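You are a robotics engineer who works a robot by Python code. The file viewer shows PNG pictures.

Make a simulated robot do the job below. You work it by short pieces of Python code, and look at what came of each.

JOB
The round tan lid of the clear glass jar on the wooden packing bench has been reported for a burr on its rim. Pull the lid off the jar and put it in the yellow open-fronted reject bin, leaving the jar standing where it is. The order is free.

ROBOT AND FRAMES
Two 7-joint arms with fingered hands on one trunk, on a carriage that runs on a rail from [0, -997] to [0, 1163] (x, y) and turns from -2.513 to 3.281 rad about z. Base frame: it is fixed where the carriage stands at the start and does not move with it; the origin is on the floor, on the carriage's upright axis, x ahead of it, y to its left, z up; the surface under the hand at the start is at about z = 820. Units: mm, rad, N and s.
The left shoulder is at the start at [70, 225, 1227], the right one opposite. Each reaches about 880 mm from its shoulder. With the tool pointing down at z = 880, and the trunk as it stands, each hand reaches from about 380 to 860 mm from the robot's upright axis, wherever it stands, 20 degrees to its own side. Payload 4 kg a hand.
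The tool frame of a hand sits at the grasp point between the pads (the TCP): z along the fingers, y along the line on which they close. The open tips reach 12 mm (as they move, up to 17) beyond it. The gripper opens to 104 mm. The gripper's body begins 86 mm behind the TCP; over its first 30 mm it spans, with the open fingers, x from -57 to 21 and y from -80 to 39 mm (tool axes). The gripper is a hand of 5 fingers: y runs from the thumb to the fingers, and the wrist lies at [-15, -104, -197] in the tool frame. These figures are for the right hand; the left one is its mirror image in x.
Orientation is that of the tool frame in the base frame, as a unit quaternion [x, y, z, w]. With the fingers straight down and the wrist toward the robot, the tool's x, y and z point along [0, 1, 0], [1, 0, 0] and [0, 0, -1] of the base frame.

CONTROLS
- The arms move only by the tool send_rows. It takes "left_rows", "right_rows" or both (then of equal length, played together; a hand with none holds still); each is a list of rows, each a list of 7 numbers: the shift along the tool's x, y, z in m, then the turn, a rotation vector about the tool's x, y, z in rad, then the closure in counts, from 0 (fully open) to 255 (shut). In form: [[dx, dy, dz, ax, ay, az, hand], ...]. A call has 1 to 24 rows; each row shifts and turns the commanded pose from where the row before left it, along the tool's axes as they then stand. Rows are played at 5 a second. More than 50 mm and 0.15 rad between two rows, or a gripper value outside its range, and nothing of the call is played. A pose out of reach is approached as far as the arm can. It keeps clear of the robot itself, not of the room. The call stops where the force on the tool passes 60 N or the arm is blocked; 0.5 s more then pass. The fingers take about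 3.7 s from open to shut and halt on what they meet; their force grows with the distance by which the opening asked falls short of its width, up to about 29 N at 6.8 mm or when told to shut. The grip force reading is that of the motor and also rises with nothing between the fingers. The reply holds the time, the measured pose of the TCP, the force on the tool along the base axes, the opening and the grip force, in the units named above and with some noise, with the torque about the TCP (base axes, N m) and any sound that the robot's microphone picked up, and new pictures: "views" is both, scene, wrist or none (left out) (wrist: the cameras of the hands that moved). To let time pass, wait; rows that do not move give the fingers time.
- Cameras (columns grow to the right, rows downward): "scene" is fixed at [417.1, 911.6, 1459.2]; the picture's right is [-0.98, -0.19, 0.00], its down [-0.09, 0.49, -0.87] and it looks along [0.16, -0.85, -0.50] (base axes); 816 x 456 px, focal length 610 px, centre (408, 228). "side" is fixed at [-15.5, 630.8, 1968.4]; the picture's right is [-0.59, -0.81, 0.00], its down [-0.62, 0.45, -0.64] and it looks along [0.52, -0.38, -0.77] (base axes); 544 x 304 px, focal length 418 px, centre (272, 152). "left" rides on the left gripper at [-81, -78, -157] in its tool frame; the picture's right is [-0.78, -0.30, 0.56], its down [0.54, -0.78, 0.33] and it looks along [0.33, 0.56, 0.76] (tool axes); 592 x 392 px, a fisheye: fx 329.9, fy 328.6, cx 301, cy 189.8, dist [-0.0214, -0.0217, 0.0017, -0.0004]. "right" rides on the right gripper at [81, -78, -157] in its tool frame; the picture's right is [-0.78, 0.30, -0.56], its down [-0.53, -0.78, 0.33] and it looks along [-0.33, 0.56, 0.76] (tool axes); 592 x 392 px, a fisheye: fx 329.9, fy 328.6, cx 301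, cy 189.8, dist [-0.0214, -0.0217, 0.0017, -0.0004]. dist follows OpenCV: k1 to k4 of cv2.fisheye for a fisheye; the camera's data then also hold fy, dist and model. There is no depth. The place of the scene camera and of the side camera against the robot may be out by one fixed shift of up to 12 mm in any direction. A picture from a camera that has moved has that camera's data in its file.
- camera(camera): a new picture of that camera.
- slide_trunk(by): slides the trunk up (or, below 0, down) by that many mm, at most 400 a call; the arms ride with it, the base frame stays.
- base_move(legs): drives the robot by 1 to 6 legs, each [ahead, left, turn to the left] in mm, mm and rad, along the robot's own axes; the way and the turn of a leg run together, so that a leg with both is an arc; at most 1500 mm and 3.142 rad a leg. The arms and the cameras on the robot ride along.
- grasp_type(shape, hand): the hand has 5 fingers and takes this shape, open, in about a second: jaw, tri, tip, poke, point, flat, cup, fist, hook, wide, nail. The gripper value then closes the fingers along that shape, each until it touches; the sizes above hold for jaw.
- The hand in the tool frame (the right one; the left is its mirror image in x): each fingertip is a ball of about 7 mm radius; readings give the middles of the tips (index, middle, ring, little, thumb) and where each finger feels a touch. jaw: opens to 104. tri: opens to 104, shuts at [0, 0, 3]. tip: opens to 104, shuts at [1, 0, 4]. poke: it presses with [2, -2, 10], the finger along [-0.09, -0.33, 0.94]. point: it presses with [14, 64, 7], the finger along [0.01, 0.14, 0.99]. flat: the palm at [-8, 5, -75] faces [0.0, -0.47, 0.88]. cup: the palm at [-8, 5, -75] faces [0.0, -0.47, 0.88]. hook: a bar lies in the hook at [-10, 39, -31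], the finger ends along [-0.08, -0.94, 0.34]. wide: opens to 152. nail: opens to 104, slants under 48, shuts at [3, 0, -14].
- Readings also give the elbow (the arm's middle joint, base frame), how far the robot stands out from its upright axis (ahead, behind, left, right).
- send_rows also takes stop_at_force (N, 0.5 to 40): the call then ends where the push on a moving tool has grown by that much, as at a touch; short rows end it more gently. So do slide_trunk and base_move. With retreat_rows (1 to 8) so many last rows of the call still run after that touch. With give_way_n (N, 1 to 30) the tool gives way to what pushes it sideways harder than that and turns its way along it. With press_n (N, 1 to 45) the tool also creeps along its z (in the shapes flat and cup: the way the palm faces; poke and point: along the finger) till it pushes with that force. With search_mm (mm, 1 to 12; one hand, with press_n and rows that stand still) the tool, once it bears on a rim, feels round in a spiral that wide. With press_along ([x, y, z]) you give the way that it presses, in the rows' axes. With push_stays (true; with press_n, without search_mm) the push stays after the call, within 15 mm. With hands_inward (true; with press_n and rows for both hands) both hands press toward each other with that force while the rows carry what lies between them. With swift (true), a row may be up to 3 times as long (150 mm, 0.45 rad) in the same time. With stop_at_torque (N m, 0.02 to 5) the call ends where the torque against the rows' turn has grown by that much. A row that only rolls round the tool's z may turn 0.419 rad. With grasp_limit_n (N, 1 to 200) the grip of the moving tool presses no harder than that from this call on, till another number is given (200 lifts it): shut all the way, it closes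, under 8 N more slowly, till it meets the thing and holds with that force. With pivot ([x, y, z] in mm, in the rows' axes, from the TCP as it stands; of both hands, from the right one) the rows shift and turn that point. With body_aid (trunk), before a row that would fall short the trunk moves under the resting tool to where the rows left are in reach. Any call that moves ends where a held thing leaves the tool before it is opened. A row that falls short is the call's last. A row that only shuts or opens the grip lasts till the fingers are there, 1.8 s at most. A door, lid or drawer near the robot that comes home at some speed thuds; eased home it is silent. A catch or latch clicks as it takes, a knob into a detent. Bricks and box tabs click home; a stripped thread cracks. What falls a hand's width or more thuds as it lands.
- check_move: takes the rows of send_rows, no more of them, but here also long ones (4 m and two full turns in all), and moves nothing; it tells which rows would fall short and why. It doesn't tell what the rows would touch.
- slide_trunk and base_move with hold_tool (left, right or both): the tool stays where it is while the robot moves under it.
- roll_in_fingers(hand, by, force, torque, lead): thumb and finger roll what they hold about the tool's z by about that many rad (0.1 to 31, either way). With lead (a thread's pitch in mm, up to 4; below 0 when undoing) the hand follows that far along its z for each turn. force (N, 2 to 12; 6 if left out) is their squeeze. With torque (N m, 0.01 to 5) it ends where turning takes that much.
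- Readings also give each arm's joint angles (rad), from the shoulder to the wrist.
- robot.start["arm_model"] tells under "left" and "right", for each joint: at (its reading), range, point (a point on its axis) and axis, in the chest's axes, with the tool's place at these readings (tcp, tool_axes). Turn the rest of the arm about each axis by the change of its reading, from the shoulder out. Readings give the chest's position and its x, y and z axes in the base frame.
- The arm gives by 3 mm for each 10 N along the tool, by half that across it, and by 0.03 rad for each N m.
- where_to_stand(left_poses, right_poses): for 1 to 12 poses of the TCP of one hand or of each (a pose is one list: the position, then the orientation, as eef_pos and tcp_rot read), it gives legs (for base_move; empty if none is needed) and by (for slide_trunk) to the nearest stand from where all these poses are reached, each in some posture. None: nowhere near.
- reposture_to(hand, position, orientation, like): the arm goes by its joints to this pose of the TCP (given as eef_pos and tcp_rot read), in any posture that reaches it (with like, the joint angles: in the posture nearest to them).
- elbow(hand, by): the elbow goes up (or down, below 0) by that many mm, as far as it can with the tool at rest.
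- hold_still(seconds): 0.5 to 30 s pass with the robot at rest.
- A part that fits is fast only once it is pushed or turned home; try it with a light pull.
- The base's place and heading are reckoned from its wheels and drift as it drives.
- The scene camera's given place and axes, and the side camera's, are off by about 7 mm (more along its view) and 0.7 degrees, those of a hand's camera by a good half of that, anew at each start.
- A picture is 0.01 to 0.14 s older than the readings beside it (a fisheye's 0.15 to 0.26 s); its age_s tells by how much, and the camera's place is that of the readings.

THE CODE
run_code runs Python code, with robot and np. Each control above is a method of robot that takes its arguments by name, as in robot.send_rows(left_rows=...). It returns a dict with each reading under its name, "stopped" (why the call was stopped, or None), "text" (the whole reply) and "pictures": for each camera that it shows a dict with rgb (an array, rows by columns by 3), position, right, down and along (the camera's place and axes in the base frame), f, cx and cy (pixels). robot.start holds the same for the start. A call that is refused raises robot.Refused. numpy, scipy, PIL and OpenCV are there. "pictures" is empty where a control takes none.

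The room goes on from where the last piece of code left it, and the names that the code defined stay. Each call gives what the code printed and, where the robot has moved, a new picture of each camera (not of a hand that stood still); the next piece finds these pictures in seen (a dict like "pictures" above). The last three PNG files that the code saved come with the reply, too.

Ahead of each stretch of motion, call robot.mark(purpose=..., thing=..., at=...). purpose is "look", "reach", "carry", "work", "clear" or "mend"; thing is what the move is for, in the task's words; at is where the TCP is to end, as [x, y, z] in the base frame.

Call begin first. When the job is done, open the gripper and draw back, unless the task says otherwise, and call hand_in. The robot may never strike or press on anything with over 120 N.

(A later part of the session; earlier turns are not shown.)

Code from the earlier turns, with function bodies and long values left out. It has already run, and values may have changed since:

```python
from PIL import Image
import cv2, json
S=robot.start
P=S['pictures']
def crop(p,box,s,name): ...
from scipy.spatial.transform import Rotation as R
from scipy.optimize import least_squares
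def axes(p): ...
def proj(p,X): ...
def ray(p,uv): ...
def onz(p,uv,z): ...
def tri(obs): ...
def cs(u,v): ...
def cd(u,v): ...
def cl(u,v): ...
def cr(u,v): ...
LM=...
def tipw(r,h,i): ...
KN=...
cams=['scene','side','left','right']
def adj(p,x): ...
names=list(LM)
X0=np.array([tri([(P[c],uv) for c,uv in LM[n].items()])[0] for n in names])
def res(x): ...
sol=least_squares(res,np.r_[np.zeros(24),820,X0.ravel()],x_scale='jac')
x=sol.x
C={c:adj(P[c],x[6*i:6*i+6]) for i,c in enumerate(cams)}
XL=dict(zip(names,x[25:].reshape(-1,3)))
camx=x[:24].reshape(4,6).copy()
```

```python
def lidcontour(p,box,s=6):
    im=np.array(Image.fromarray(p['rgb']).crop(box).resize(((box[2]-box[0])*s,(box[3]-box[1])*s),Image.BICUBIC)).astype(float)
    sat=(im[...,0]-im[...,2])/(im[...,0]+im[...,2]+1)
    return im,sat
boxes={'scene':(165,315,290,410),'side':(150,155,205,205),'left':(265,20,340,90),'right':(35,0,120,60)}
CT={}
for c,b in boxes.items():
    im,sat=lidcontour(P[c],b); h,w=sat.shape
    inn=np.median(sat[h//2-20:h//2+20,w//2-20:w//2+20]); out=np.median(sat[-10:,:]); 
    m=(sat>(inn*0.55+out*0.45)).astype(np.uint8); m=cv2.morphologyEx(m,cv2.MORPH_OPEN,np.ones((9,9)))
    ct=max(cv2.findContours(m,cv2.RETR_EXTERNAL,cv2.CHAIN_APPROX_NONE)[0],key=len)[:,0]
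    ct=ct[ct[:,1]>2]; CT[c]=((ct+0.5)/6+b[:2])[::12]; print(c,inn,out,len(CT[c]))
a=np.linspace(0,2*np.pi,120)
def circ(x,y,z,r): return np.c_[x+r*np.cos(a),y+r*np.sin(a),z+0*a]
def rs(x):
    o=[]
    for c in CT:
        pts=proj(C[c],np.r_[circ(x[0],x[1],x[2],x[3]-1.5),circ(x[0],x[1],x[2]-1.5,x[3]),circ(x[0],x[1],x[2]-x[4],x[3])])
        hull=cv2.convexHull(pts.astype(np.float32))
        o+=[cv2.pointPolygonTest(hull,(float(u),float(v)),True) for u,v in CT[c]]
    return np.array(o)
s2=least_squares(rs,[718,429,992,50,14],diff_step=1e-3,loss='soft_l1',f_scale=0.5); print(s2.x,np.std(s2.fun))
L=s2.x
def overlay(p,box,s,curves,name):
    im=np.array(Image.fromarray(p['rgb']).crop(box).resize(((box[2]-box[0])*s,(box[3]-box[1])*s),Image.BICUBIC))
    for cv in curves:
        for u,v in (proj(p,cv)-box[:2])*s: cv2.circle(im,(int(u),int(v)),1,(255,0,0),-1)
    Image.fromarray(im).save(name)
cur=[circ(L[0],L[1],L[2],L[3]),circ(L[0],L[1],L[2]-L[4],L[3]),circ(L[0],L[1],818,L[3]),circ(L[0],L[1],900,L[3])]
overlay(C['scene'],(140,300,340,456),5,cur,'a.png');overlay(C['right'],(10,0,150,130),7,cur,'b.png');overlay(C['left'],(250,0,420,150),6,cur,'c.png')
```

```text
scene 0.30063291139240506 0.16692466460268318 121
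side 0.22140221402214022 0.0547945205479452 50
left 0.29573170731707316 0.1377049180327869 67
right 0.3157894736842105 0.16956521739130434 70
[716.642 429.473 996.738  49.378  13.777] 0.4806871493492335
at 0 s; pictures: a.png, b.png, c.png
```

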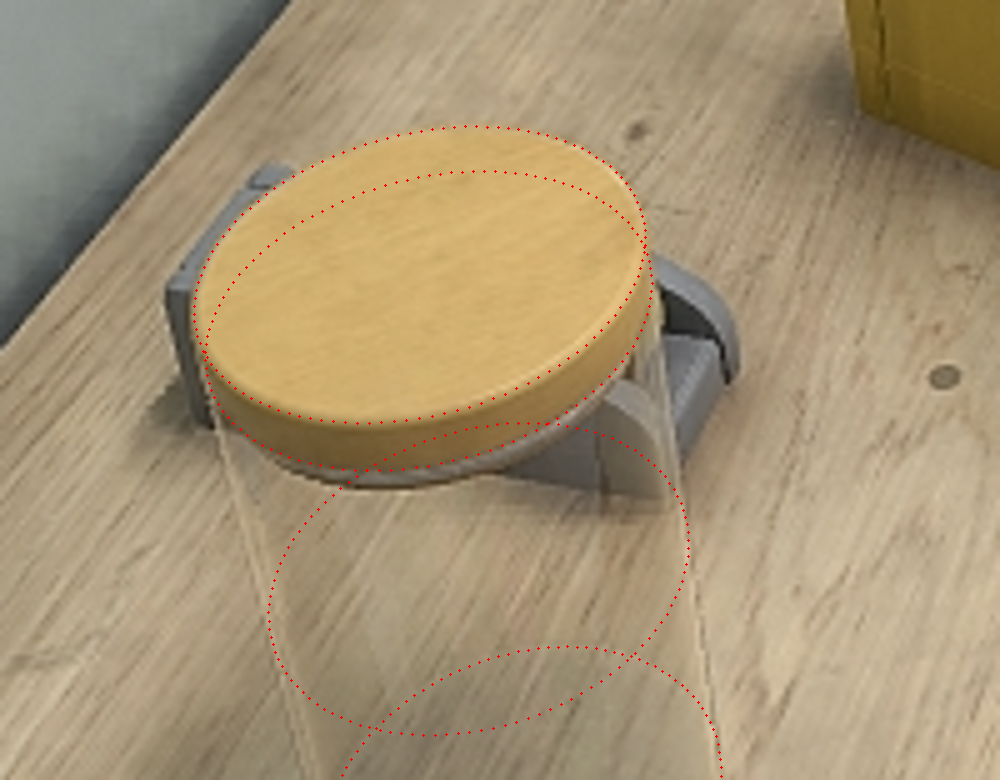

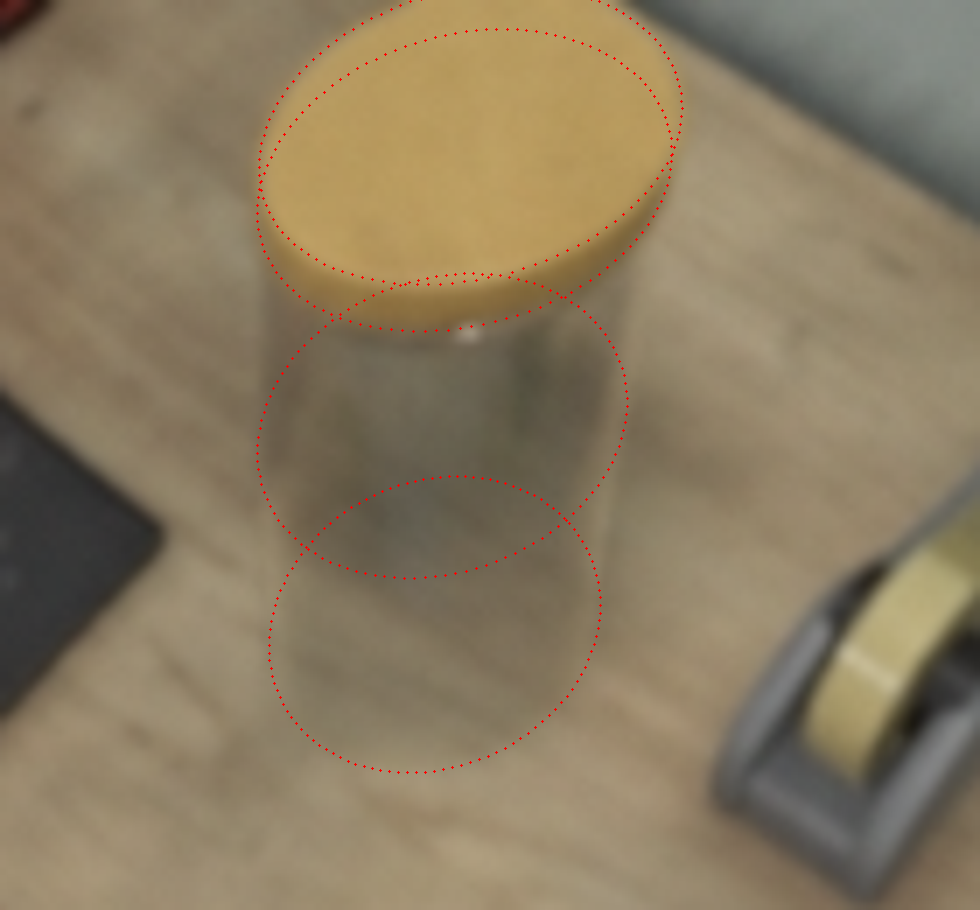

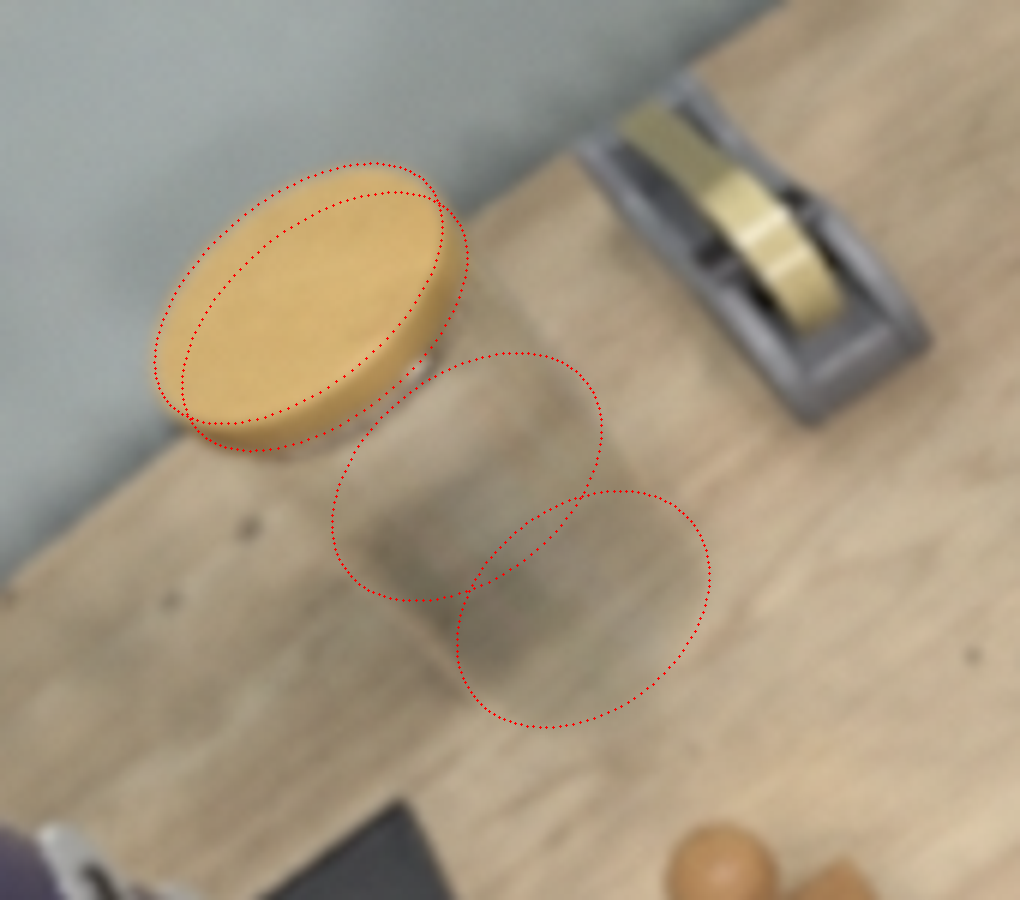

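```python
def Rdown(psi):
    y=np.array([np.cos(psi),np.sin(psi),0]); z=np.array([0,0,-1.]); return R.from_matrix(np.c_[np.cross(y,z),y,z])
def Rside(a_,t):
    z=np.array([np.cos(a_)*np.cos(t),np.sin(a_)*np.cos(t),-np.sin(t)]); y=np.array([-np.sin(a_),np.cos(a_),0]); return R.from_matrix(np.c_[np.cross(y,z),y,z])
d=np.radians
AM=S['arm_model']
def fk(h,q):
    m=AM[h]; Rm=np.eye(3); t=np.zeros(3); pts=[]
    for i in range(7):
        p=np.array(m['point'][i]); ax=np.array(m['axis'][i]); pts.append(Rm@p+t)
        Ri=R.from_rotvec(ax/np.linalg.norm(ax)*(q[i]-m['at'][i])).as_matrix()
        t=Rm@(p-Ri@p)+t; Rm=Rm@Ri
    return Rm@np.array(m['tcp'])+t, Rm@np.array(m['tool_axes']).T, np.array(pts)
def ik(h,p,Rr,chest,q0):
    rg=np.array(AM[h]['range'])
    def f(q):
        pp,RR,_=fk(h,q); return np.r_[(pp+chest-p),300*R.from_matrix(RR@Rr.as_matrix().T).as_rotvec(),1.0*(q-q0),0.5*((q-rg.mean(1))/(np.ptp(rg,axis=1)/2))**3]
    s=least_squares(f,np.clip(q0,rg[:,0]+1e-3,rg[:,1]-1e-3),bounds=(rg[:,0],rg[:,1])); return s.x,np.linalg.norm(s.fun[:6]),fk(h,s.x)[2]+chest
J=np.array([717,429.5])
pose=lambda p,r:list(map(float,p))+list(map(float,r.as_quat()))
print(robot.where_to_stand(left_poses=[pose([*J,920],Rside(d(-60),d(12)))],right_poses=[pose([*J,992],Rdown(0)),pose([*J,1060],Rdown(0)),pose([594,120,845],Rdown(d(-20)))])['text'])
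for y0 in (300,350,400):
    ch=np.array([0,y0,1227.7]); print('y0',y0)
    for aa in (-45,-60):
        q,e,pts=ik('left',np.r_[J,920],Rside(d(aa),d(12)),ch,np.array(AM['left']['at'])); print(' L',aa,q,round(e,1),pts[3],pts[5])
    for p,ps in ((np.r_[J,992],0),(np.r_[J,992],20),(np.array([594,120,845]),-20)):
        q,e,pts=ik('right',p,Rdown(d(ps)),ch,np.array(AM['right']['at'])); print(' R',ps,q,round(e,1),pts[3],pts[5])
print('edge',onz(C['scene'],(603,300),818),onz(C['scene'],(588,165),818),'wall',onz(C['scene'],(200,295),818))
print('scale',onz(C['scene'],(637,398),835),'thermos',onz(C['side'],(63,255),818))
print('tape top',tri([(C['side'],cd(455,445)),(C['left'],cl(407,108)),(C['right'],cr(420,255))]))
```

```text
legs: [[0.2, 524.6, 0.0]]
by: -100.0
y0 300
 L -45 [ 0.36  -0.401  0.412  1.461  0.577 -0.52   0.348] 0.0 [198.302 399.467 938.243] [504.51  494.409 946.321]
 L -60 [ 0.412 -0.215  0.36   1.36   0.859 -0.741  0.233] 0.0 [220.581 459.341 929.339] [528.54  547.177 946.326]
 R 0 [ 1.488 -0.26  -1.537  0.615 -2.194  1.146 -2.14 ] 0.0 [ 392.321  181.737 1201.667] [ 612.539  414.502 1189.181]
 R 20 [ 1.461 -0.163 -1.466  0.704 -2.089  1.015 -2.527] 0.0 [ 400.449  149.8   1193.497] [ 623.963  379.701 1189.184]
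 R -20 [ 1.224  0.674 -1.664  1.705 -2.562  1.281 -1.516] 0.0 [ 330.87  -121.608 1131.505] [ 490.737  141.633 1042.185]
y0 350
 L -45 [ 0.321 -0.401  0.253  1.434  0.413 -0.4    0.563] 0.0 [187.601 446.71  934.925] [504.515 494.435 946.32 ]
 L -60 [ 0.402 -0.301  0.32   1.359  0.782 -0.676  0.244] 0.0 [215.169 480.085 934.575] [528.542 547.18  946.325]
 R 0 [ 1.485 -0.071 -1.538  0.864 -2.212  1.183 -2.089] 0.0 [ 406.48   169.027 1199.334] [ 612.551  414.512 1189.182]
 R 20 [ 1.453  0.006 -1.468  0.907 -2.096  1.037 -2.496] 0.0 [ 407.967  142.699 1189.928] [ 623.971  379.707 1189.185]
 R -20 [ 1.21   0.792 -1.645  1.724 -2.559  1.206 -1.583] 0.0 [ 306.263 -102.888 1137.1  ] [ 490.738  141.635 1042.185]
y0 400
 L -45 [ 0.308 -0.401  0.11   1.384  0.12  -0.303  0.9  ] 0.0 [184.046 494.116 934.667] [504.524 494.48  946.33 ]
 L -60 [ 0.4   -0.388  0.291  1.333  0.711 -0.605  0.241] 0.0 [211.107 501.706 943.284] [528.542 547.182 946.324]
 R 0 [ 1.479  0.083 -1.53   1.029 -2.219  1.194 -2.083] 0.0 [ 409.061  166.811 1197.168] [ 612.555  414.516 1189.182]
 R 20 [ 1.444  0.15  -1.459  1.046 -2.091  1.043 -2.506] 0.0 [ 406.656  143.917 1186.981] [ 623.975  379.711 1189.185]
 R -20 [ 1.199  0.899 -1.629  1.721 -2.542  1.119 -1.658] 0.0 [ 281.187  -78.695 1144.033] [ 490.739  141.637 1042.185]
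edge [241.485 -14.609 818.   ] [ 236.038 -608.299  818.   ] wall [944.538 115.028 818.   ]
scale [216.345 235.542 835.   ] thermos [802.405 802.216 818.   ]
tape top (array([756.437, 301.16 , 884.725]), [array([-0.1, -1. ]), array([-1.3,  0.2]), array([-0.8,  2.4])])
at 0 s; pictures: scene, side
```

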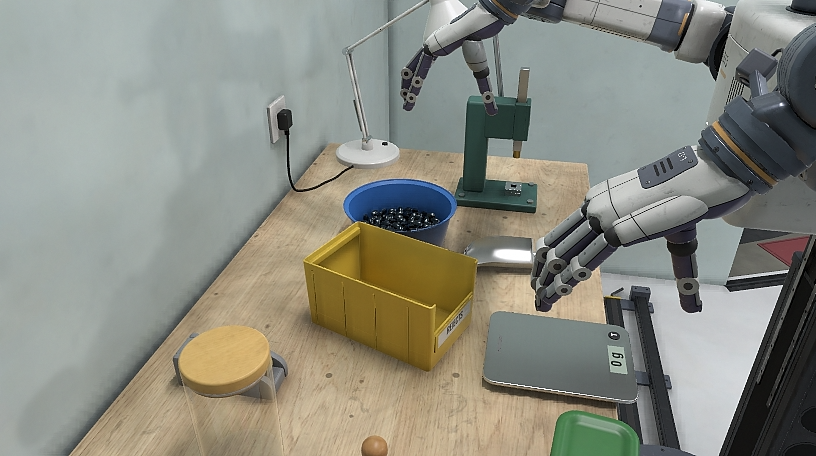

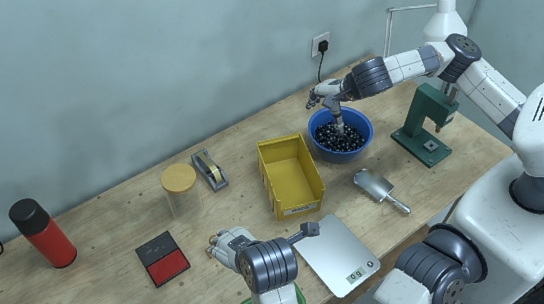

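```python
def w(**k):
    try: return robot.where_to_stand(**k)['text'].replace('\n',' ')
    except Exception as e: return str(e)
for aa in (-45,-60,-75,-90):
  for t in (12,20):
    print('L',aa,t,w(left_poses=[pose([*J,920],Rside(d(aa),d(t)))]))
for ps in (-20,0,20,40):
    print('R',ps,w(right_poses=[pose([*J,992],Rdown(d(ps))),pose([*J,1060],Rdown(d(ps)))]))
print('bin',w(right_poses=[pose([594,120,845],Rdown(d(-20)))]))
for aa in (-60,-75):
  for ps in (0,20):
    print(aa,ps,w(left_poses=[pose([*J,920],Rside(d(aa),d(12)))],right_poses=[pose([*J,992],Rdown(d(ps))),pose([*J,1060],Rdown(d(ps))),pose([594,120,845],Rdown(d(-20)))]))
```

```text
L -45 12 legs: [] by: -200.0
L -45 20 legs: [] by: -200.0
L -60 12 legs: [[0.0, 74.6, 0.0]] by: -200.0
L -60 20 legs: [[0.0, 74.6, 0.0]] by: -200.0
L -75 12 legs: [[0.1, 224.6, 0.0]] by: -200.0
L -75 20 legs: [[0.1, 149.6, 0.0], [0.0, 0.0, -0.262]] by: -100.0
L -90 12 legs: [[0.1, 224.6, 0.0], [0.0, 0.0, -0.262]] by: -200.0
L -90 20 legs: [[0.1, 224.6, 0.0], [0.0, 0.0, -0.262]] by: -200.0
R -20 legs: [[0.2, 449.6, 0.0], [0.0, 0.0, 0.262]] by: 0.0
R 0 legs: [[0.1, 299.6, 0.0], [0.0, 0.0, 0.524]] by: 0.0
R 20 legs: [[0.1, 299.6, 0.0], [0.0, 0.0, 0.524]] by: 0.0
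R 40 legs: [[0.1, 299.6, 0.0], [0.0, 0.0, 0.524]] by: 0.0
bin legs: [[0.0, 74.6, 0.0]] by: -100.0
-60 0 legs: [[0.2, 524.6, 0.0]] by: -100.0
-60 20 legs: [[0.1, 374.6, 0.0], [0.0, 0.0, 0.262]] by: -200.0
-75 0 legs: [[0.2, 449.6, 0.0]] by: -100.0
-75 20 legs: [[0.2, 449.6, 0.0]] by: -100.0
at 0 s; pictures: scene, side
```

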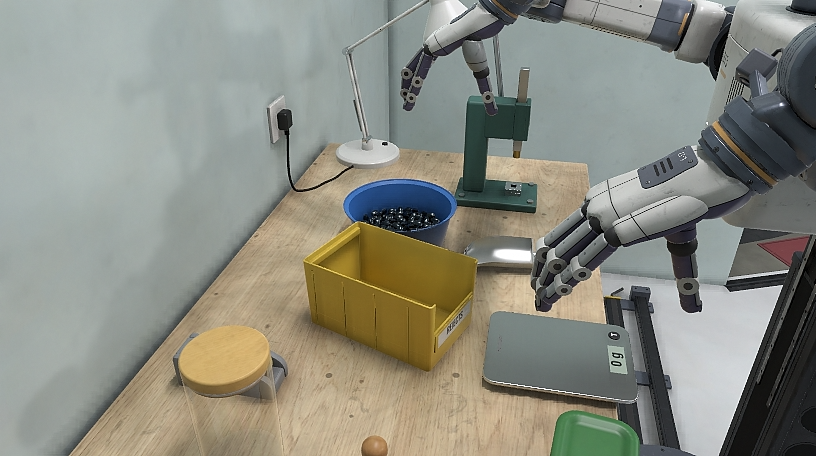

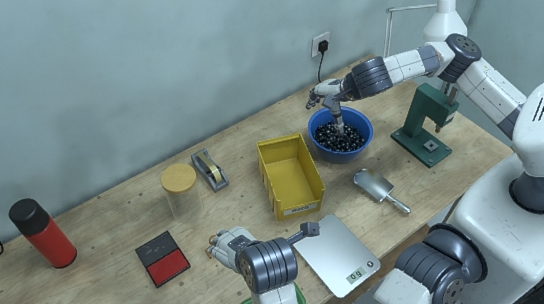

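```python
robot.mark(purpose="reach",thing="clear glass jar and its tan lid",at=[717,429,992])
r=robot.base_move(legs=[[0,430,0]]); print(r['text'])
```

```text
clock: 2.8
left_eef_pos: [315.7, 893.0, 1163.2]
left_tcp_rot: [0.706, 0.708, 0.001, 0.0]
left_contact_force: [-0.9, -0.1, 0.1]
left_torque: [0.04, -0.02, 0.04]
left_grip_width: 104.0
left_finger_force: 0.1
left_shape: jaw
left_fingertips: [[-5.7, 57.7, 2.7], [10.9, 58.6, 4.0], [28.4, 59.8, 0.0], [42.7, 56.9, -19.3], [-0.2, -58.5, 1.2]]
left_joint angles: [-0.436, 1.134, 1.306, 2.257, 1.531, -1.838, 0.271]
left_elbow: [17.7, 973.8, 1111.7]
right_eef_pos: [515.0, 509.6, 1186.0]
right_tcp_rot: [0.706, 0.708, 0.001, 0.0]
right_contact_force: [0.1, 0.1, -0.1]
right_torque: [0.04, 0.0, -0.01]
right_grip_width: 103.6
right_finger_force: 0.2
right_shape: jaw
right_fingertips: [[6.2, 58.0, 3.5], [-10.5, 58.9, 4.0], [-27.8, 59.1, 1.0], [-42.5, 56.7, -19.1], [0.3, -59.7, 2.4]]
right_joint angles: [1.751, 0.112, -1.299, 1.67, -2.023, 1.81, -1.702]
right_elbow: [404.4, 189.7, 1294.8]
trunk travel left (down, up): [-722.0, 218.0]
robot x, y, heading: [1.4, 433.1, -0.002]
stands out: [591.0, 228.0, 951.0, 1650.0]
chest position: [-1.1, 430.2, 1227.3]
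chest axes: [[1.0, 0.0037, 0.0001], [-0.0037, 1.0, 0.0022], [-0.0001, -0.0022, 1.0]]
at 3 s; pictures: scene, right, left, side
```

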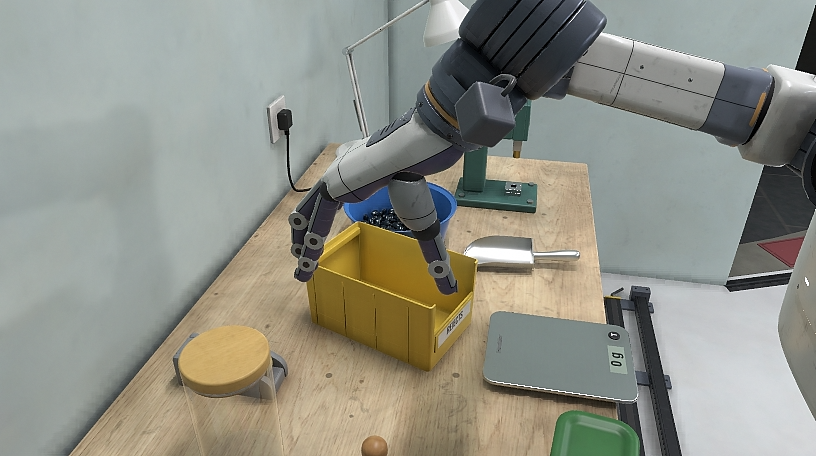

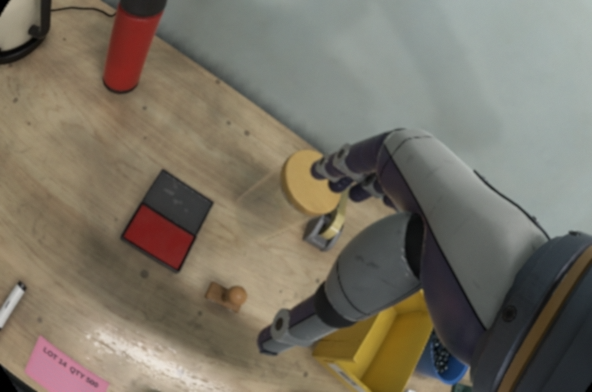

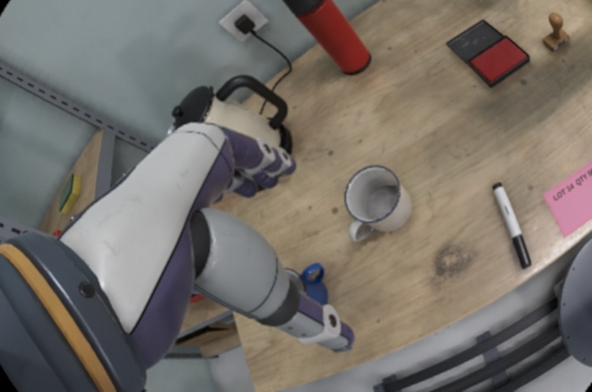

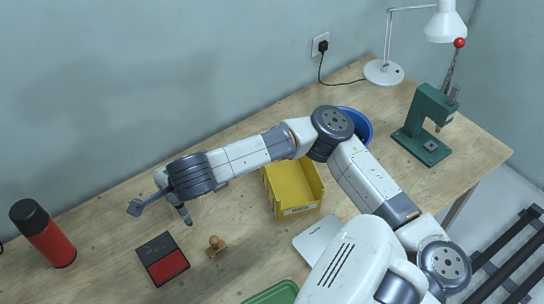

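```python
from scipy.spatial.transform import Slerp
last=r
P1=dict(seen)
def handadj(p,h):
    i=cams.index(h); A0=axes(P[h]); A=axes(p)
    return adj(p,np.r_[A.T@(A0@camx[i,:3]),A.T@(A0@camx[i,3:])])
l1=handadj(P1['left'],'left'); r1=handadj(P1['right'],'right')
print('mug',onz(l1,(373,194),915),onz(l1,(388,208),818),'flask',onz(l1,(353,60),818))
print('stamp',proj(l1,XL['stamp']),proj(r1,XL['stamp']),'ink',proj(l1,XL['ink']),proj(r1,XL['ink']))
overlay(r1,(190,120,370,320),5,cur+[XL['stamp'][None],XL['ink'][None],XL['kH'][None]],'a.png')
def getpose(r,h): return np.array(r[h+'_eef_pos'],float),R.from_quat(r[h+'_tcp_rot'])
def torows(p0,R0,ps,Rs,g):
    rows=[]; g=np.broadcast_to(g,len(ps))
    for p,Rr,gi in zip(ps,Rs,g):
        rows.append([*map(float,R0.inv().apply(p-p0)/1000),*map(float,(R0.inv()*Rr).as_rotvec()),float(gi)]); p0,R0=p,Rr
    return rows
def ease(n,k=0.2):
    t=(np.arange(n)+0.5)/n; v=np.minimum(1,np.minimum(t,1-t)/k); return np.cumsum(v)/v.sum()
def bez(cp,s):
    cp=np.array(cp,float); t=np.linspace(0,1,400); from scipy.special import comb
    n=len(cp)-1; B=sum(comb(n,i)*(t**i*(1-t)**(n-i))[:,None]*cp[i] for i in range(n+1))
    l=np.r_[0,np.cumsum(np.linalg.norm(np.diff(B,axis=0),axis=1))]; l/=max(l[-1],1e-9)
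    return np.c_[[np.interp(s,l,B[:,k]) for k in range(3)]].T
def path(p0,R0,cps,R1,n,g,rot=(0,1)):
    s=ease(n); ps=bez([p0]+list(cps),s); sl=Slerp([0,1],R.concatenate([R0,R1])); Rs=sl(np.clip((s-rot[0])/(rot[1]-rot[0]),0,1))
    return torows(p0,R0,ps,[Rs[i] for i in range(n)],g),ps,Rs
AA=d(-65); TT=d(12); RL=Rside(AA,TT); ap=np.array([np.cos(AA),np.sin(AA),0])
GL=np.r_[J,922]
preL=GL-ap*95+[0,0,15]
RR_=Rdown(d(10)); preR=np.r_[J,1050]
pl,Rl=getpose(last,'left'); pr,Rr=getpose(last,'right')
print((Rl.inv()*RL).magnitude())
n=20
rowsL,psL,RsL=path(pl,Rl,[preL-ap*130+[0,0,60],preL],RL,n,0)
rowsR,psR,RsR=path(pr,Rr,[preR+[-30,10,90],preR],RR_,n,0)
print(np.linalg.norm(np.array(rowsL)[:,:3],axis=1).max(),np.linalg.norm(np.array(rowsL)[:,3:6],axis=1).max())
ex=torows(preL,RL,[GL],[RL],0); exR=torows(preR,RR_,[np.r_[J,992]],[RR_],0)
print(robot.check_move(left_rows=rowsL+ex,right_rows=rowsR+exR)['text'])
q=np.array(last['left_joint angles'])
for i in range(n):
    q,e,pts=ik('left',psL[i],RsL[i],np.array(last['chest position']),q)
    if i%2: print(psL[i].round(),q,round(e,1),pts[3].round(),pts[5].round())
```

```text
mug [449.851 888.372 915.   ] [462.838 894.833 818.   ] flask [812.32  796.799 818.   ]
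stamp [[553.61   20.923]] [[233.807 295.915]] ink [[481.938  21.101]] [[211.177 203.647]]
1.4191983383332054
0.035732483004489654 0.08869989614582549
every row is in reach
left fingertips at the last pose, as now bent (base frame): [[771.0, 452.0, 927.0], [771.0, 455.0, 910.0], [768.0, 462.0, 894.0], [756.0, 481.0, 884.0], [664.0, 405.0, 922.0]]
right fingertips at the last pose, as now bent (base frame): [[772.0, 448.0, 988.0], [776.0, 432.0, 987.0], [779.0, 415.0, 991.0], [780.0, 400.0, 1010.0], [658.0, 422.0, 989.0]]
[ 328.  882. 1156.] [-0.485  1.143  1.291  2.264  1.532 -1.763  0.324] 0.0 [  16.  973. 1115.] [ 222.  904. 1352.]
[ 366.  850. 1136.] [-0.499  1.164  1.144  2.272  1.505 -1.577  0.466] 0.0 [  20.  975. 1120.] [ 253.  892. 1324.]
[ 415.  806. 1108.] [-0.478  1.215  0.901  2.262  1.442 -1.311  0.65 ] 0.0 [  32.  979. 1129.] [ 293.  873. 1283.]
[ 464.  762. 1081.] [-0.424  1.321  0.603  2.226  1.358 -0.989  0.861] 0.0 [  54.  987. 1154.] [ 332.  851. 1238.]
[ 512.  717. 1053.] [-0.564  1.656  0.389  2.159  1.171 -0.457  1.307] 0.0 [ 104.  993. 1248.] [ 370.  824. 1188.]
[ 558.  670. 1024.] [-1.152  1.861  0.783  2.058  0.397 -0.265  2.241] 0.0 [ 176.  977. 1259.] [ 406.  791. 1135.]
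[602. 622. 996.] [-1.152  2.104  0.694  1.982 -0.107 -0.337  3.002] 37.6 [ 243.  942. 1288.] [ 438.  749. 1121.]
[643. 571. 967.] [-1.152  2.281  0.729  1.895  0.132 -0.356  3.002] 103.0 [ 287.  904. 1308.] [ 474.  707. 1139.]
[669. 530. 944.] [-1.152  2.427  0.743  1.794  0.321 -0.335  3.002] 151.1 [ 318.  868. 1322.] [ 505.  673. 1150.]
[677. 516. 937.] [-1.152  2.479  0.743  1.755  0.388 -0.322  3.002] 166.8 [ 327.  854. 1326.] [ 516.  660. 1154.]
at 3 s; pictures: scene, side, a.png
```

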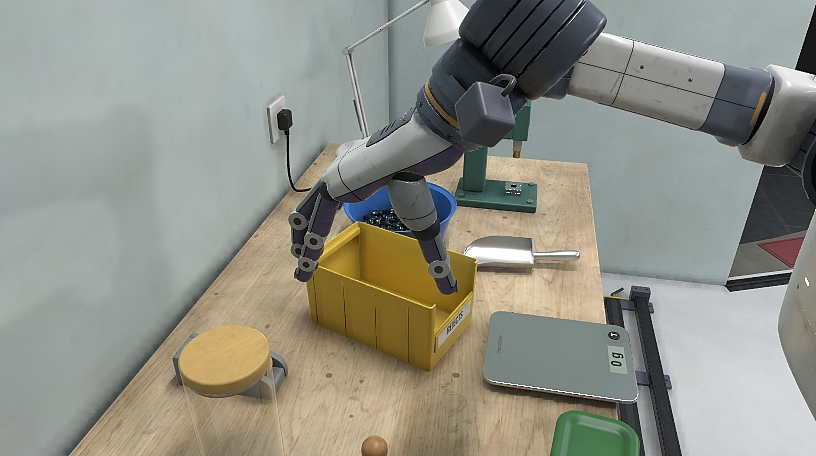

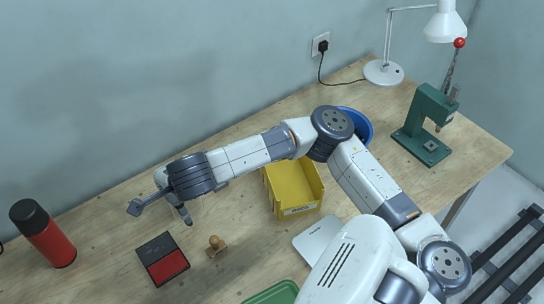

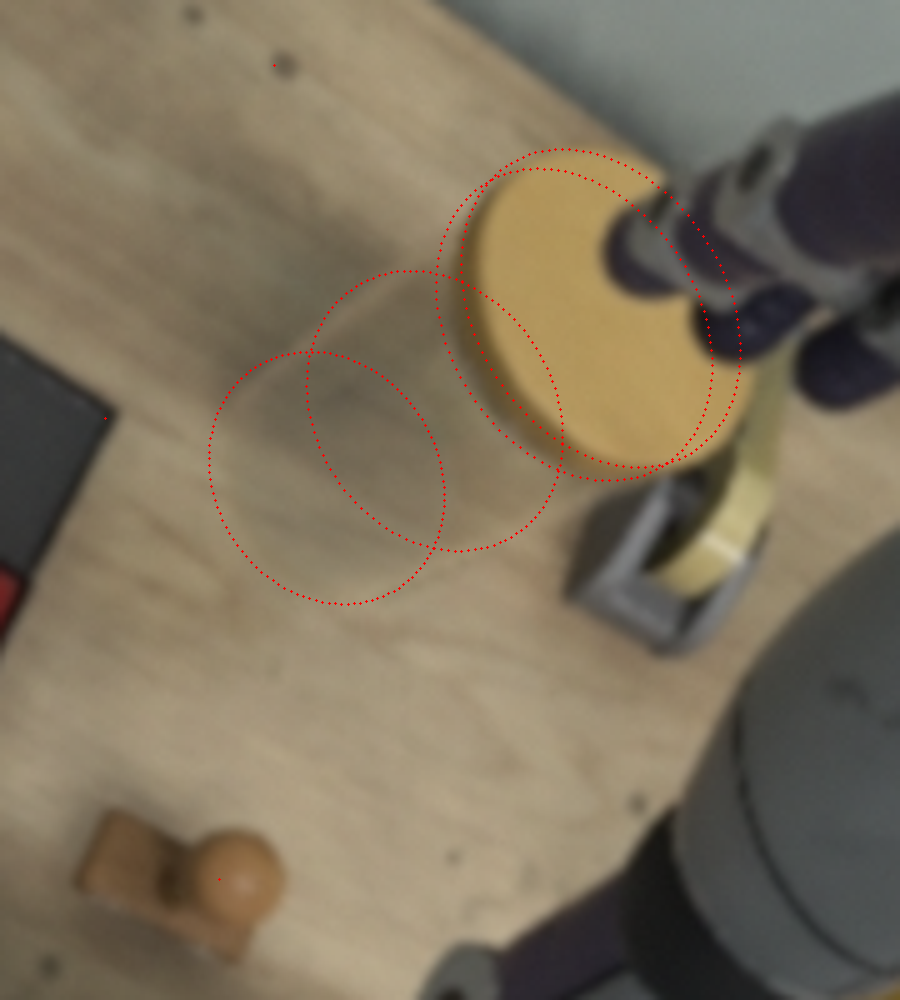

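```python
preL=GL-ap*75+[0,0,10]; preR=np.r_[J+[0,-3],1032]
robot.mark(purpose="reach",thing="clear glass jar (left hand) and its tan lid (right hand)",at=list(map(float,preL)))
r=robot.grasp_type(shape='wide',hand='left'); r=robot.grasp_type(shape='wide',hand='right'); last=r
print(r['left_fingertips'],r['right_fingertips'])
pl,Rl=getpose(last,'left'); pr,Rr=getpose(last,'right')
n=20
rowsL,psL,RsL=path(pl,Rl,[preL-ap*150+[0,0,50],preL],RL,n,0)
rowsR,psR,RsR=path(pr,Rr,[preR+[-20,5,100],preR],RR_,n,0)
ck=robot.check_move(left_rows=rowsL,right_rows=rowsR)['text']; print(ck)
if ck.startswith('every row'):
    r=robot.send_rows(left_rows=rowsL,right_rows=rowsR); last=r; print(r['text'])
```

```text
[[-5.7, 81.8, -13.8], [10.6, 83.6, -12.8], [27.6, 83.0, -16.7], [44.5, 77.3, -34.7], [-0.2, -84.2, -15.0]] [[6.5, 83.1, -13.9], [-10.8, 82.2, -12.7], [-27.6, 81.5, -14.7], [-45.2, 73.9, -33.6], [2.1, -82.6, -14.6]]
every row is in reach
left fingertips at the last pose, as now bent (base frame): [[755.0, 543.0, 941.0], [754.0, 546.0, 924.0], [751.0, 553.0, 909.0], [736.0, 569.0, 896.0], [603.0, 475.0, 935.0]]
right fingertips at the last pose, as now bent (base frame): [[796.0, 446.0, 1047.0], [799.0, 429.0, 1045.0], [802.0, 412.0, 1048.0], [797.0, 394.0, 1067.0], [634.0, 413.0, 1048.0]]
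clock: 10.2
left_eef_pos: [685.2, 497.8, 932.3]
left_tcp_rot: [0.418, 0.657, -0.338, 0.529]
left_contact_force: [0.0, 0.1, -0.1]
left_torque: [0.01, -0.01, -0.01]
left_grip_width: 151.3
left_finger_force: 0.0
left_shape: wide
left_fingertips: [[-5.7, 81.8, -13.8], [10.6, 83.6, -12.8], [28.4, 83.9, -17.2], [44.8, 75.7, -35.6], [-0.2, -84.2, -15.0]]
left_joint angles: [0.377, 0.262, -0.41, 1.478, 0.702, -0.349, 1.121]
left_elbow: [207.5, 741.1, 927.0]
right_eef_pos: [717.5, 425.1, 1032.3]
right_tcp_rot: [0.644, 0.765, 0.0, -0.001]
right_contact_force: [0.3, 0.2, 0.1]
right_torque: [0.04, 0.0, 0.01]
right_grip_width: 151.8
right_finger_force: 0.1
right_shape: wide
right_fingertips: [[6.5, 83.1, -13.9], [-11.0, 82.9, -14.0], [-27.3, 83.9, -16.6], [-44.9, 75.4, -35.6], [-0.7, -83.7, -14.5]]
right_joint angles: [1.559, 0.232, -1.541, 1.147, -2.061, 1.131, -2.292]
right_elbow: [408.0, 152.5, 1223.7]
left joints allow a turn about the tool's z of: [1.745, -2.793]
right joints allow a turn about the tool's z of: [1.222, -0.349]
trunk travel left (down, up): [-722.0, 218.0]
robot x, y, heading: [1.9, 429.0, 0.003]
stands out: [816.0, 228.0, 951.0, 1650.0]
chest position: [0.2, 432.7, 1229.0]
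chest axes: [[1.0, 0.0039, -0.0001], [-0.0039, 1.0, 0.0], [0.0001, 0.0, 1.0]]
at 10 s; pictures: scene, right, left, side
```

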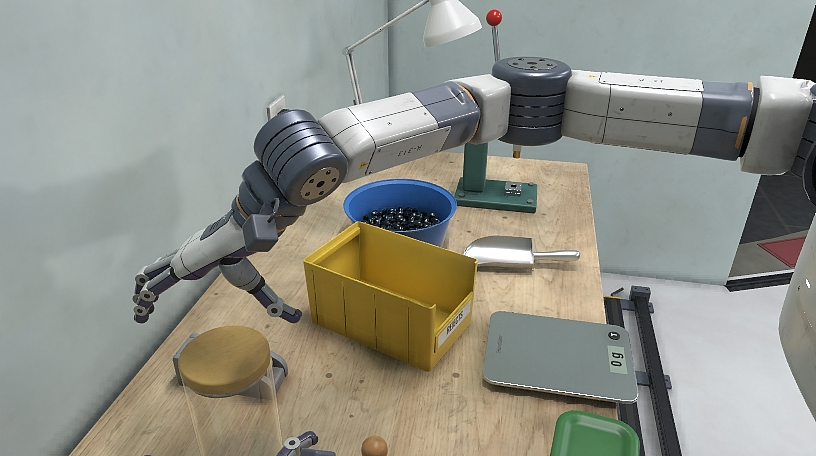

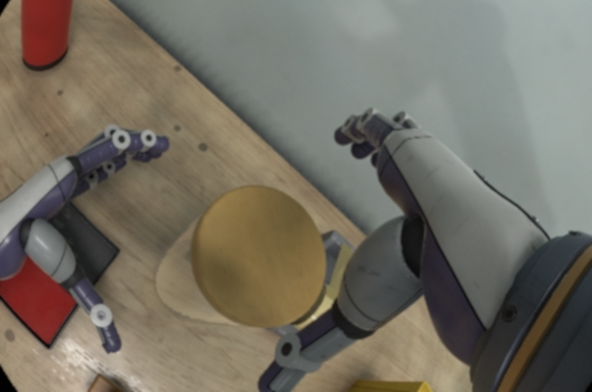

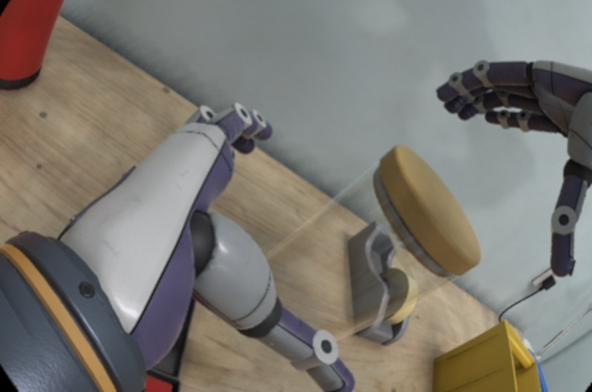

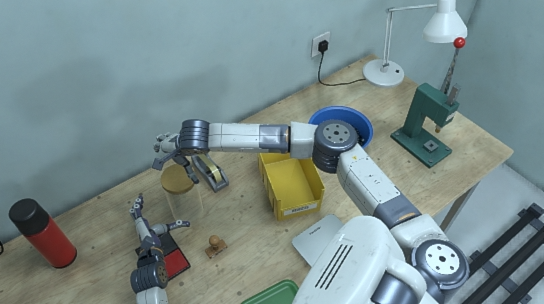

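```python
P2=dict(seen)
l2=handadj(P2['left'],'left'); r2=handadj(P2['right'],'right'); sc2=adj(P2['scene'],camx[0])
tips=np.array([tipw(last,h,i) for h in ('left','right') for i in range(5)])
def ball(X,rad=7):
    u=np.random.default_rng(0).normal(size=(150,3)); return X+rad*u/np.linalg.norm(u,axis=1)[:,None]
def rings(p,Xs,rad=7):
    o=[]
    for X in Xs:
        v=X-p['position']; v/=np.linalg.norm(v); e1=np.cross(v,[0,0,1.]); e1/=np.linalg.norm(e1); e2=np.cross(v,e1)
        o.append(X+rad*(np.cos(a[::4])[:,None]*e1+np.sin(a[::4])[:,None]*e2))
    return o
overlay(l2,(190,40,592,392),3,cur+rings(l2,tips),'a.png')
overlay(r2,(60,90,440,392),3,cur+rings(r2,tips),'b.png')
overlay(sc2,(110,250,350,456),5,cur+rings(sc2,tips),'c.png')
```

```text
at 10 s; pictures: a.png, b.png, c.png
```

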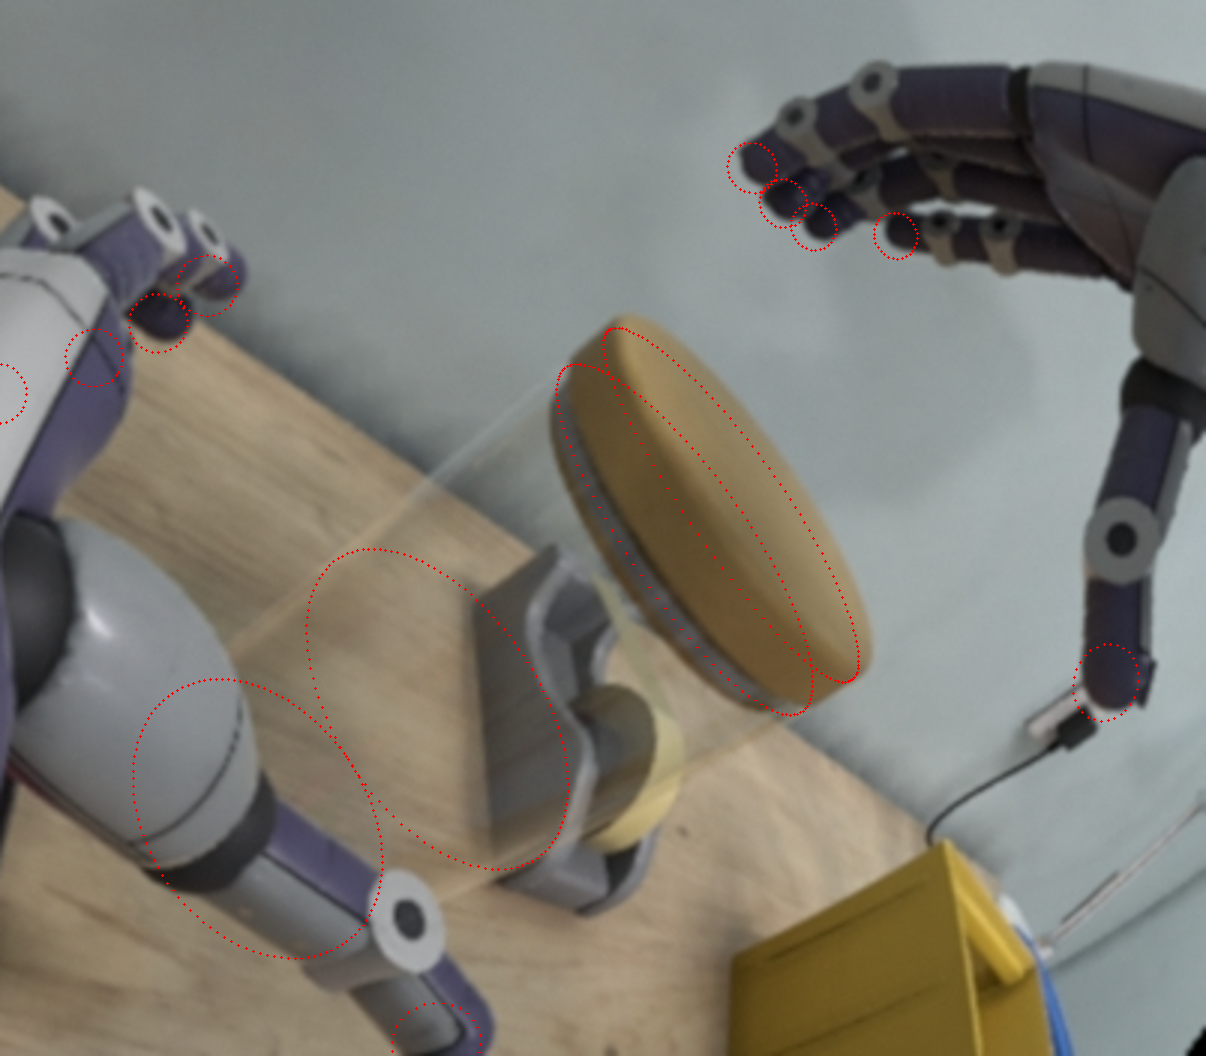

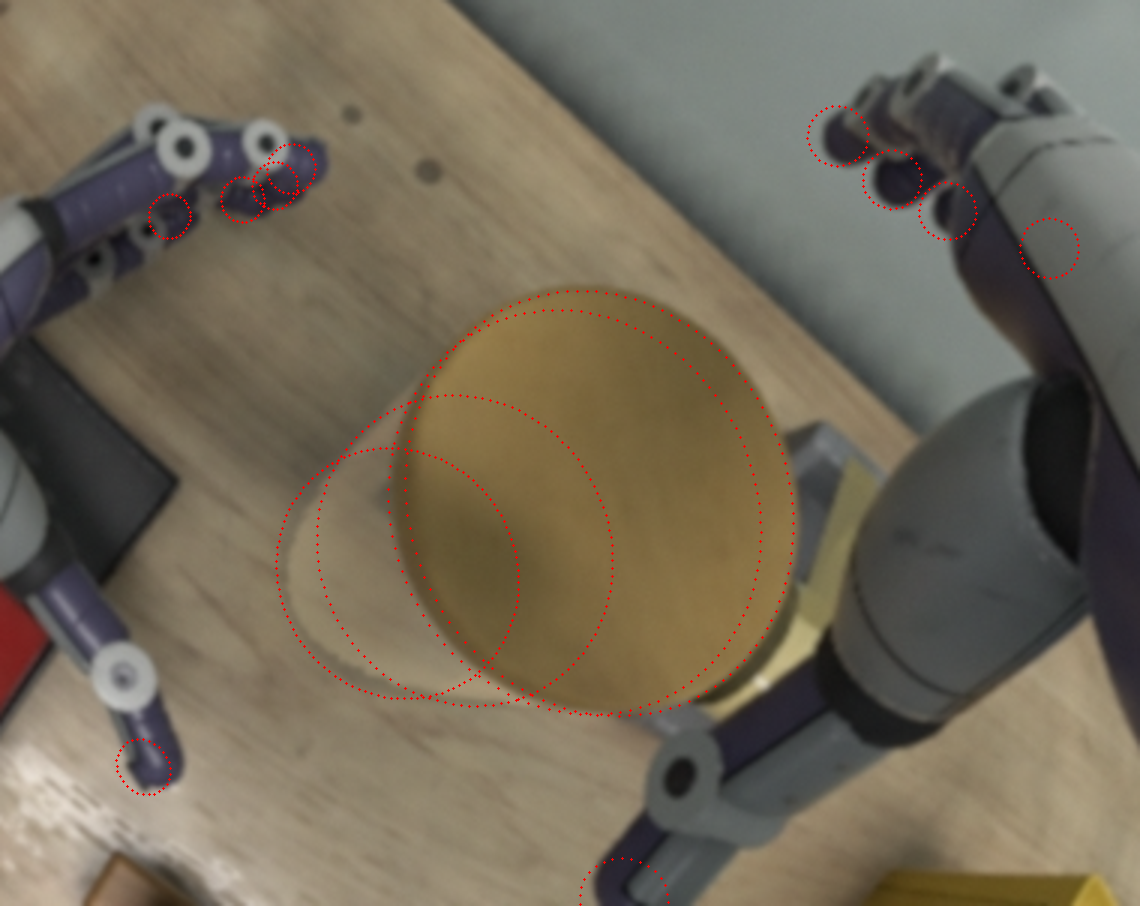

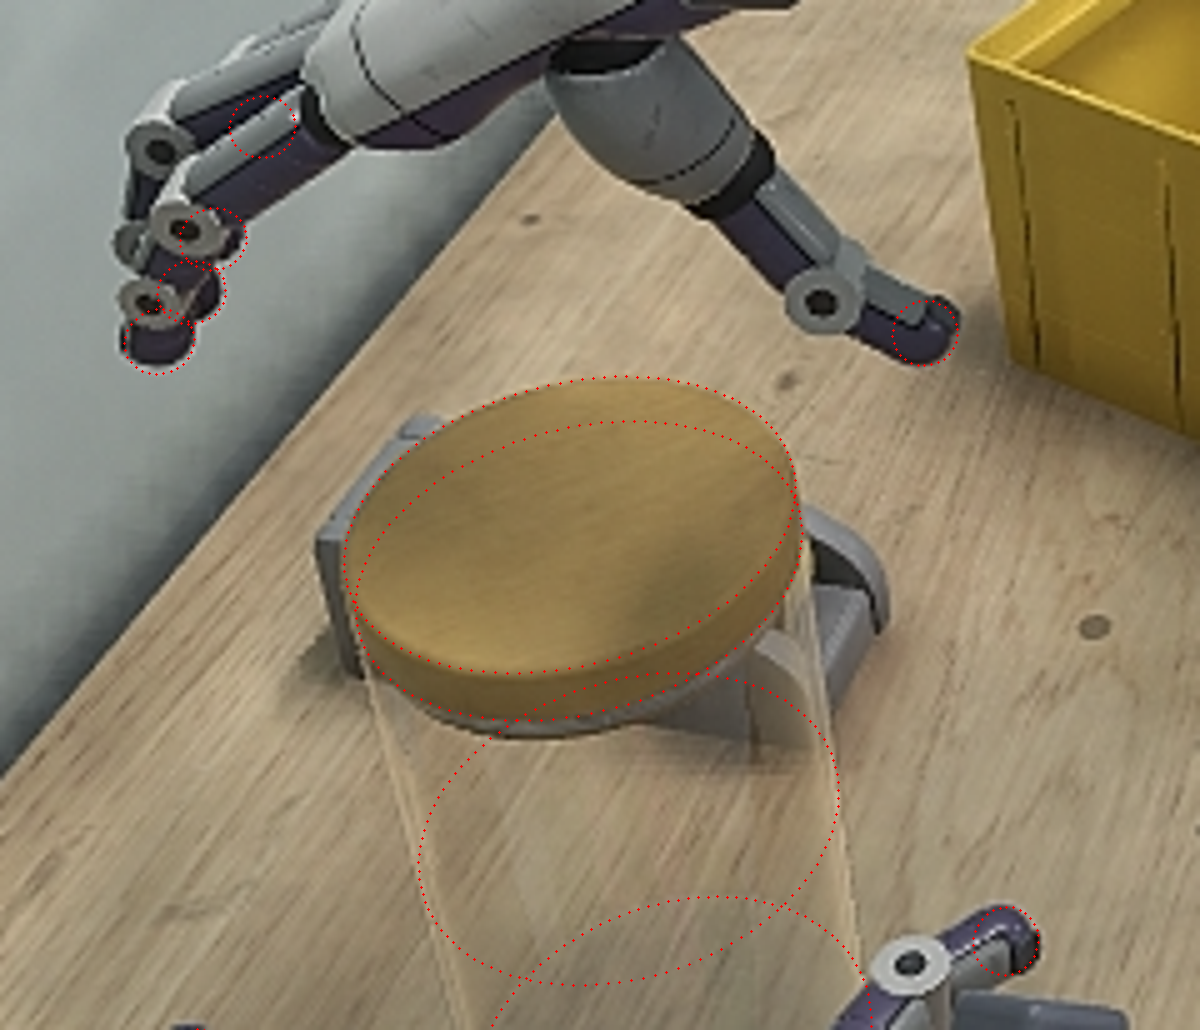

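```python
J=np.array([717.3,429.3])
GL=np.r_[J,922]+ap*5
robot.mark(purpose="reach",thing="clear glass jar",at=list(map(float,GL)))
n=7
g=np.round(np.linspace(0,52,n+1)[1:])
rowsL,psL,RsL=path(preL,RL,[GL],RL,n,g)
r=robot.send_rows(left_rows=rowsL); last=r
def show(r,hs=('left','right')):
    print('stopped',r['stopped'])
    for l in r['text'].split('\n'):
        if any(k in l for k in ('joint','elbow','trunk','stands','chest','robot x','shape')): continue
        if l.startswith('left') and 'left' not in hs: continue
        if l.startswith('right') and 'right' not in hs: continue
        print(l)
show(r,('left',))
```

```text
stopped None
clock: 12.1
left_eef_pos: [719.4, 424.4, 922.8]
left_tcp_rot: [0.418, 0.657, -0.337, 0.529]
left_contact_force: [0.4, -0.2, 0.1]
left_torque: [-0.02, -0.02, -0.02]
left_grip_width: 123.4
left_finger_force: 0.1
left_fingertips: [[-6.1, 64.4, -1.9], [11.1, 66.2, -0.8], [27.5, 67.3, -5.2], [44.2, 64.7, -24.6], [0.5, -66.6, -3.4]]
at 12 s; pictures: scene, left, side
```

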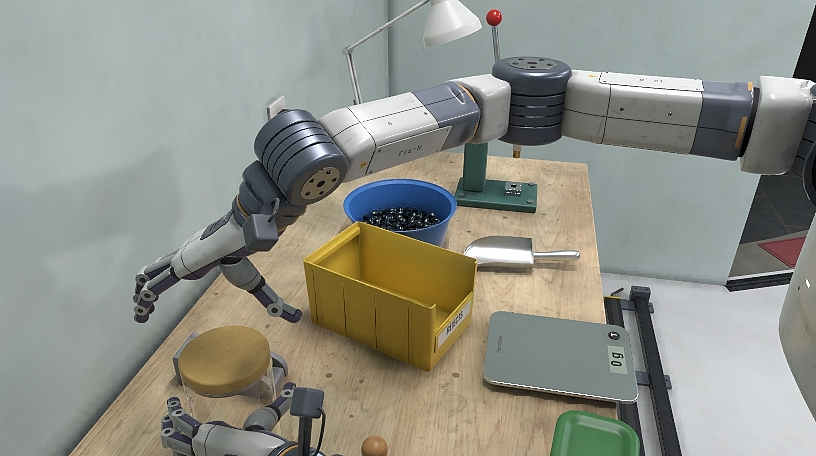

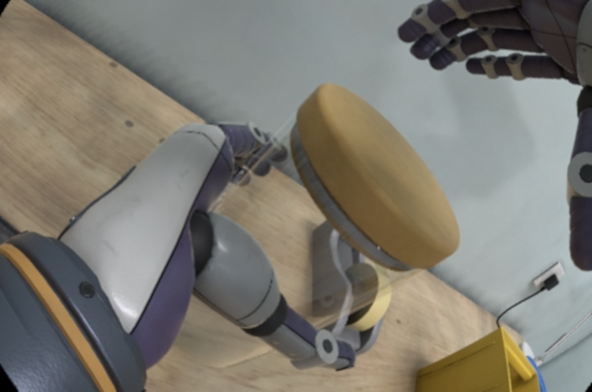

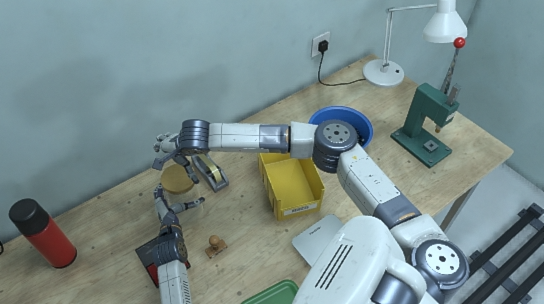

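```python
Z=lambda g,n=1:[[0,0,0,0,0,0,float(g)] for _ in range(n)]
r=robot.send_rows(left_rows=Z(125,3)); last=r; show(r,('left',))
```

```text
stopped None
clock: 13.6
left_eef_pos: [718.9, 424.5, 923.0]
left_tcp_rot: [0.419, 0.657, -0.336, 0.53]
left_contact_force: [-0.5, 0.4, 1.0]
left_mean force: [-0.65, 0.26, 0.16]
left_torque: [-0.03, -0.07, 0.01]
left_grip_width: 97.8
left_finger_force: 29.8
left_fingertips: [[-6.0, 58.0, 2.1], [10.9, 54.0, 4.6], [26.7, 54.0, -1.0], [43.3, 52.3, -15.8], [0.5, -56.8, 1.8]]
left_touch: [[-7.3, 49.6, -22.0], [11.2, 50.6, 2.8], [27.1, 49.0, 0.4], [42.0, 47.0, -13.8], [-2.0, -47.0, -19.2]]
at 14 s; pictures: scene, left, side
```

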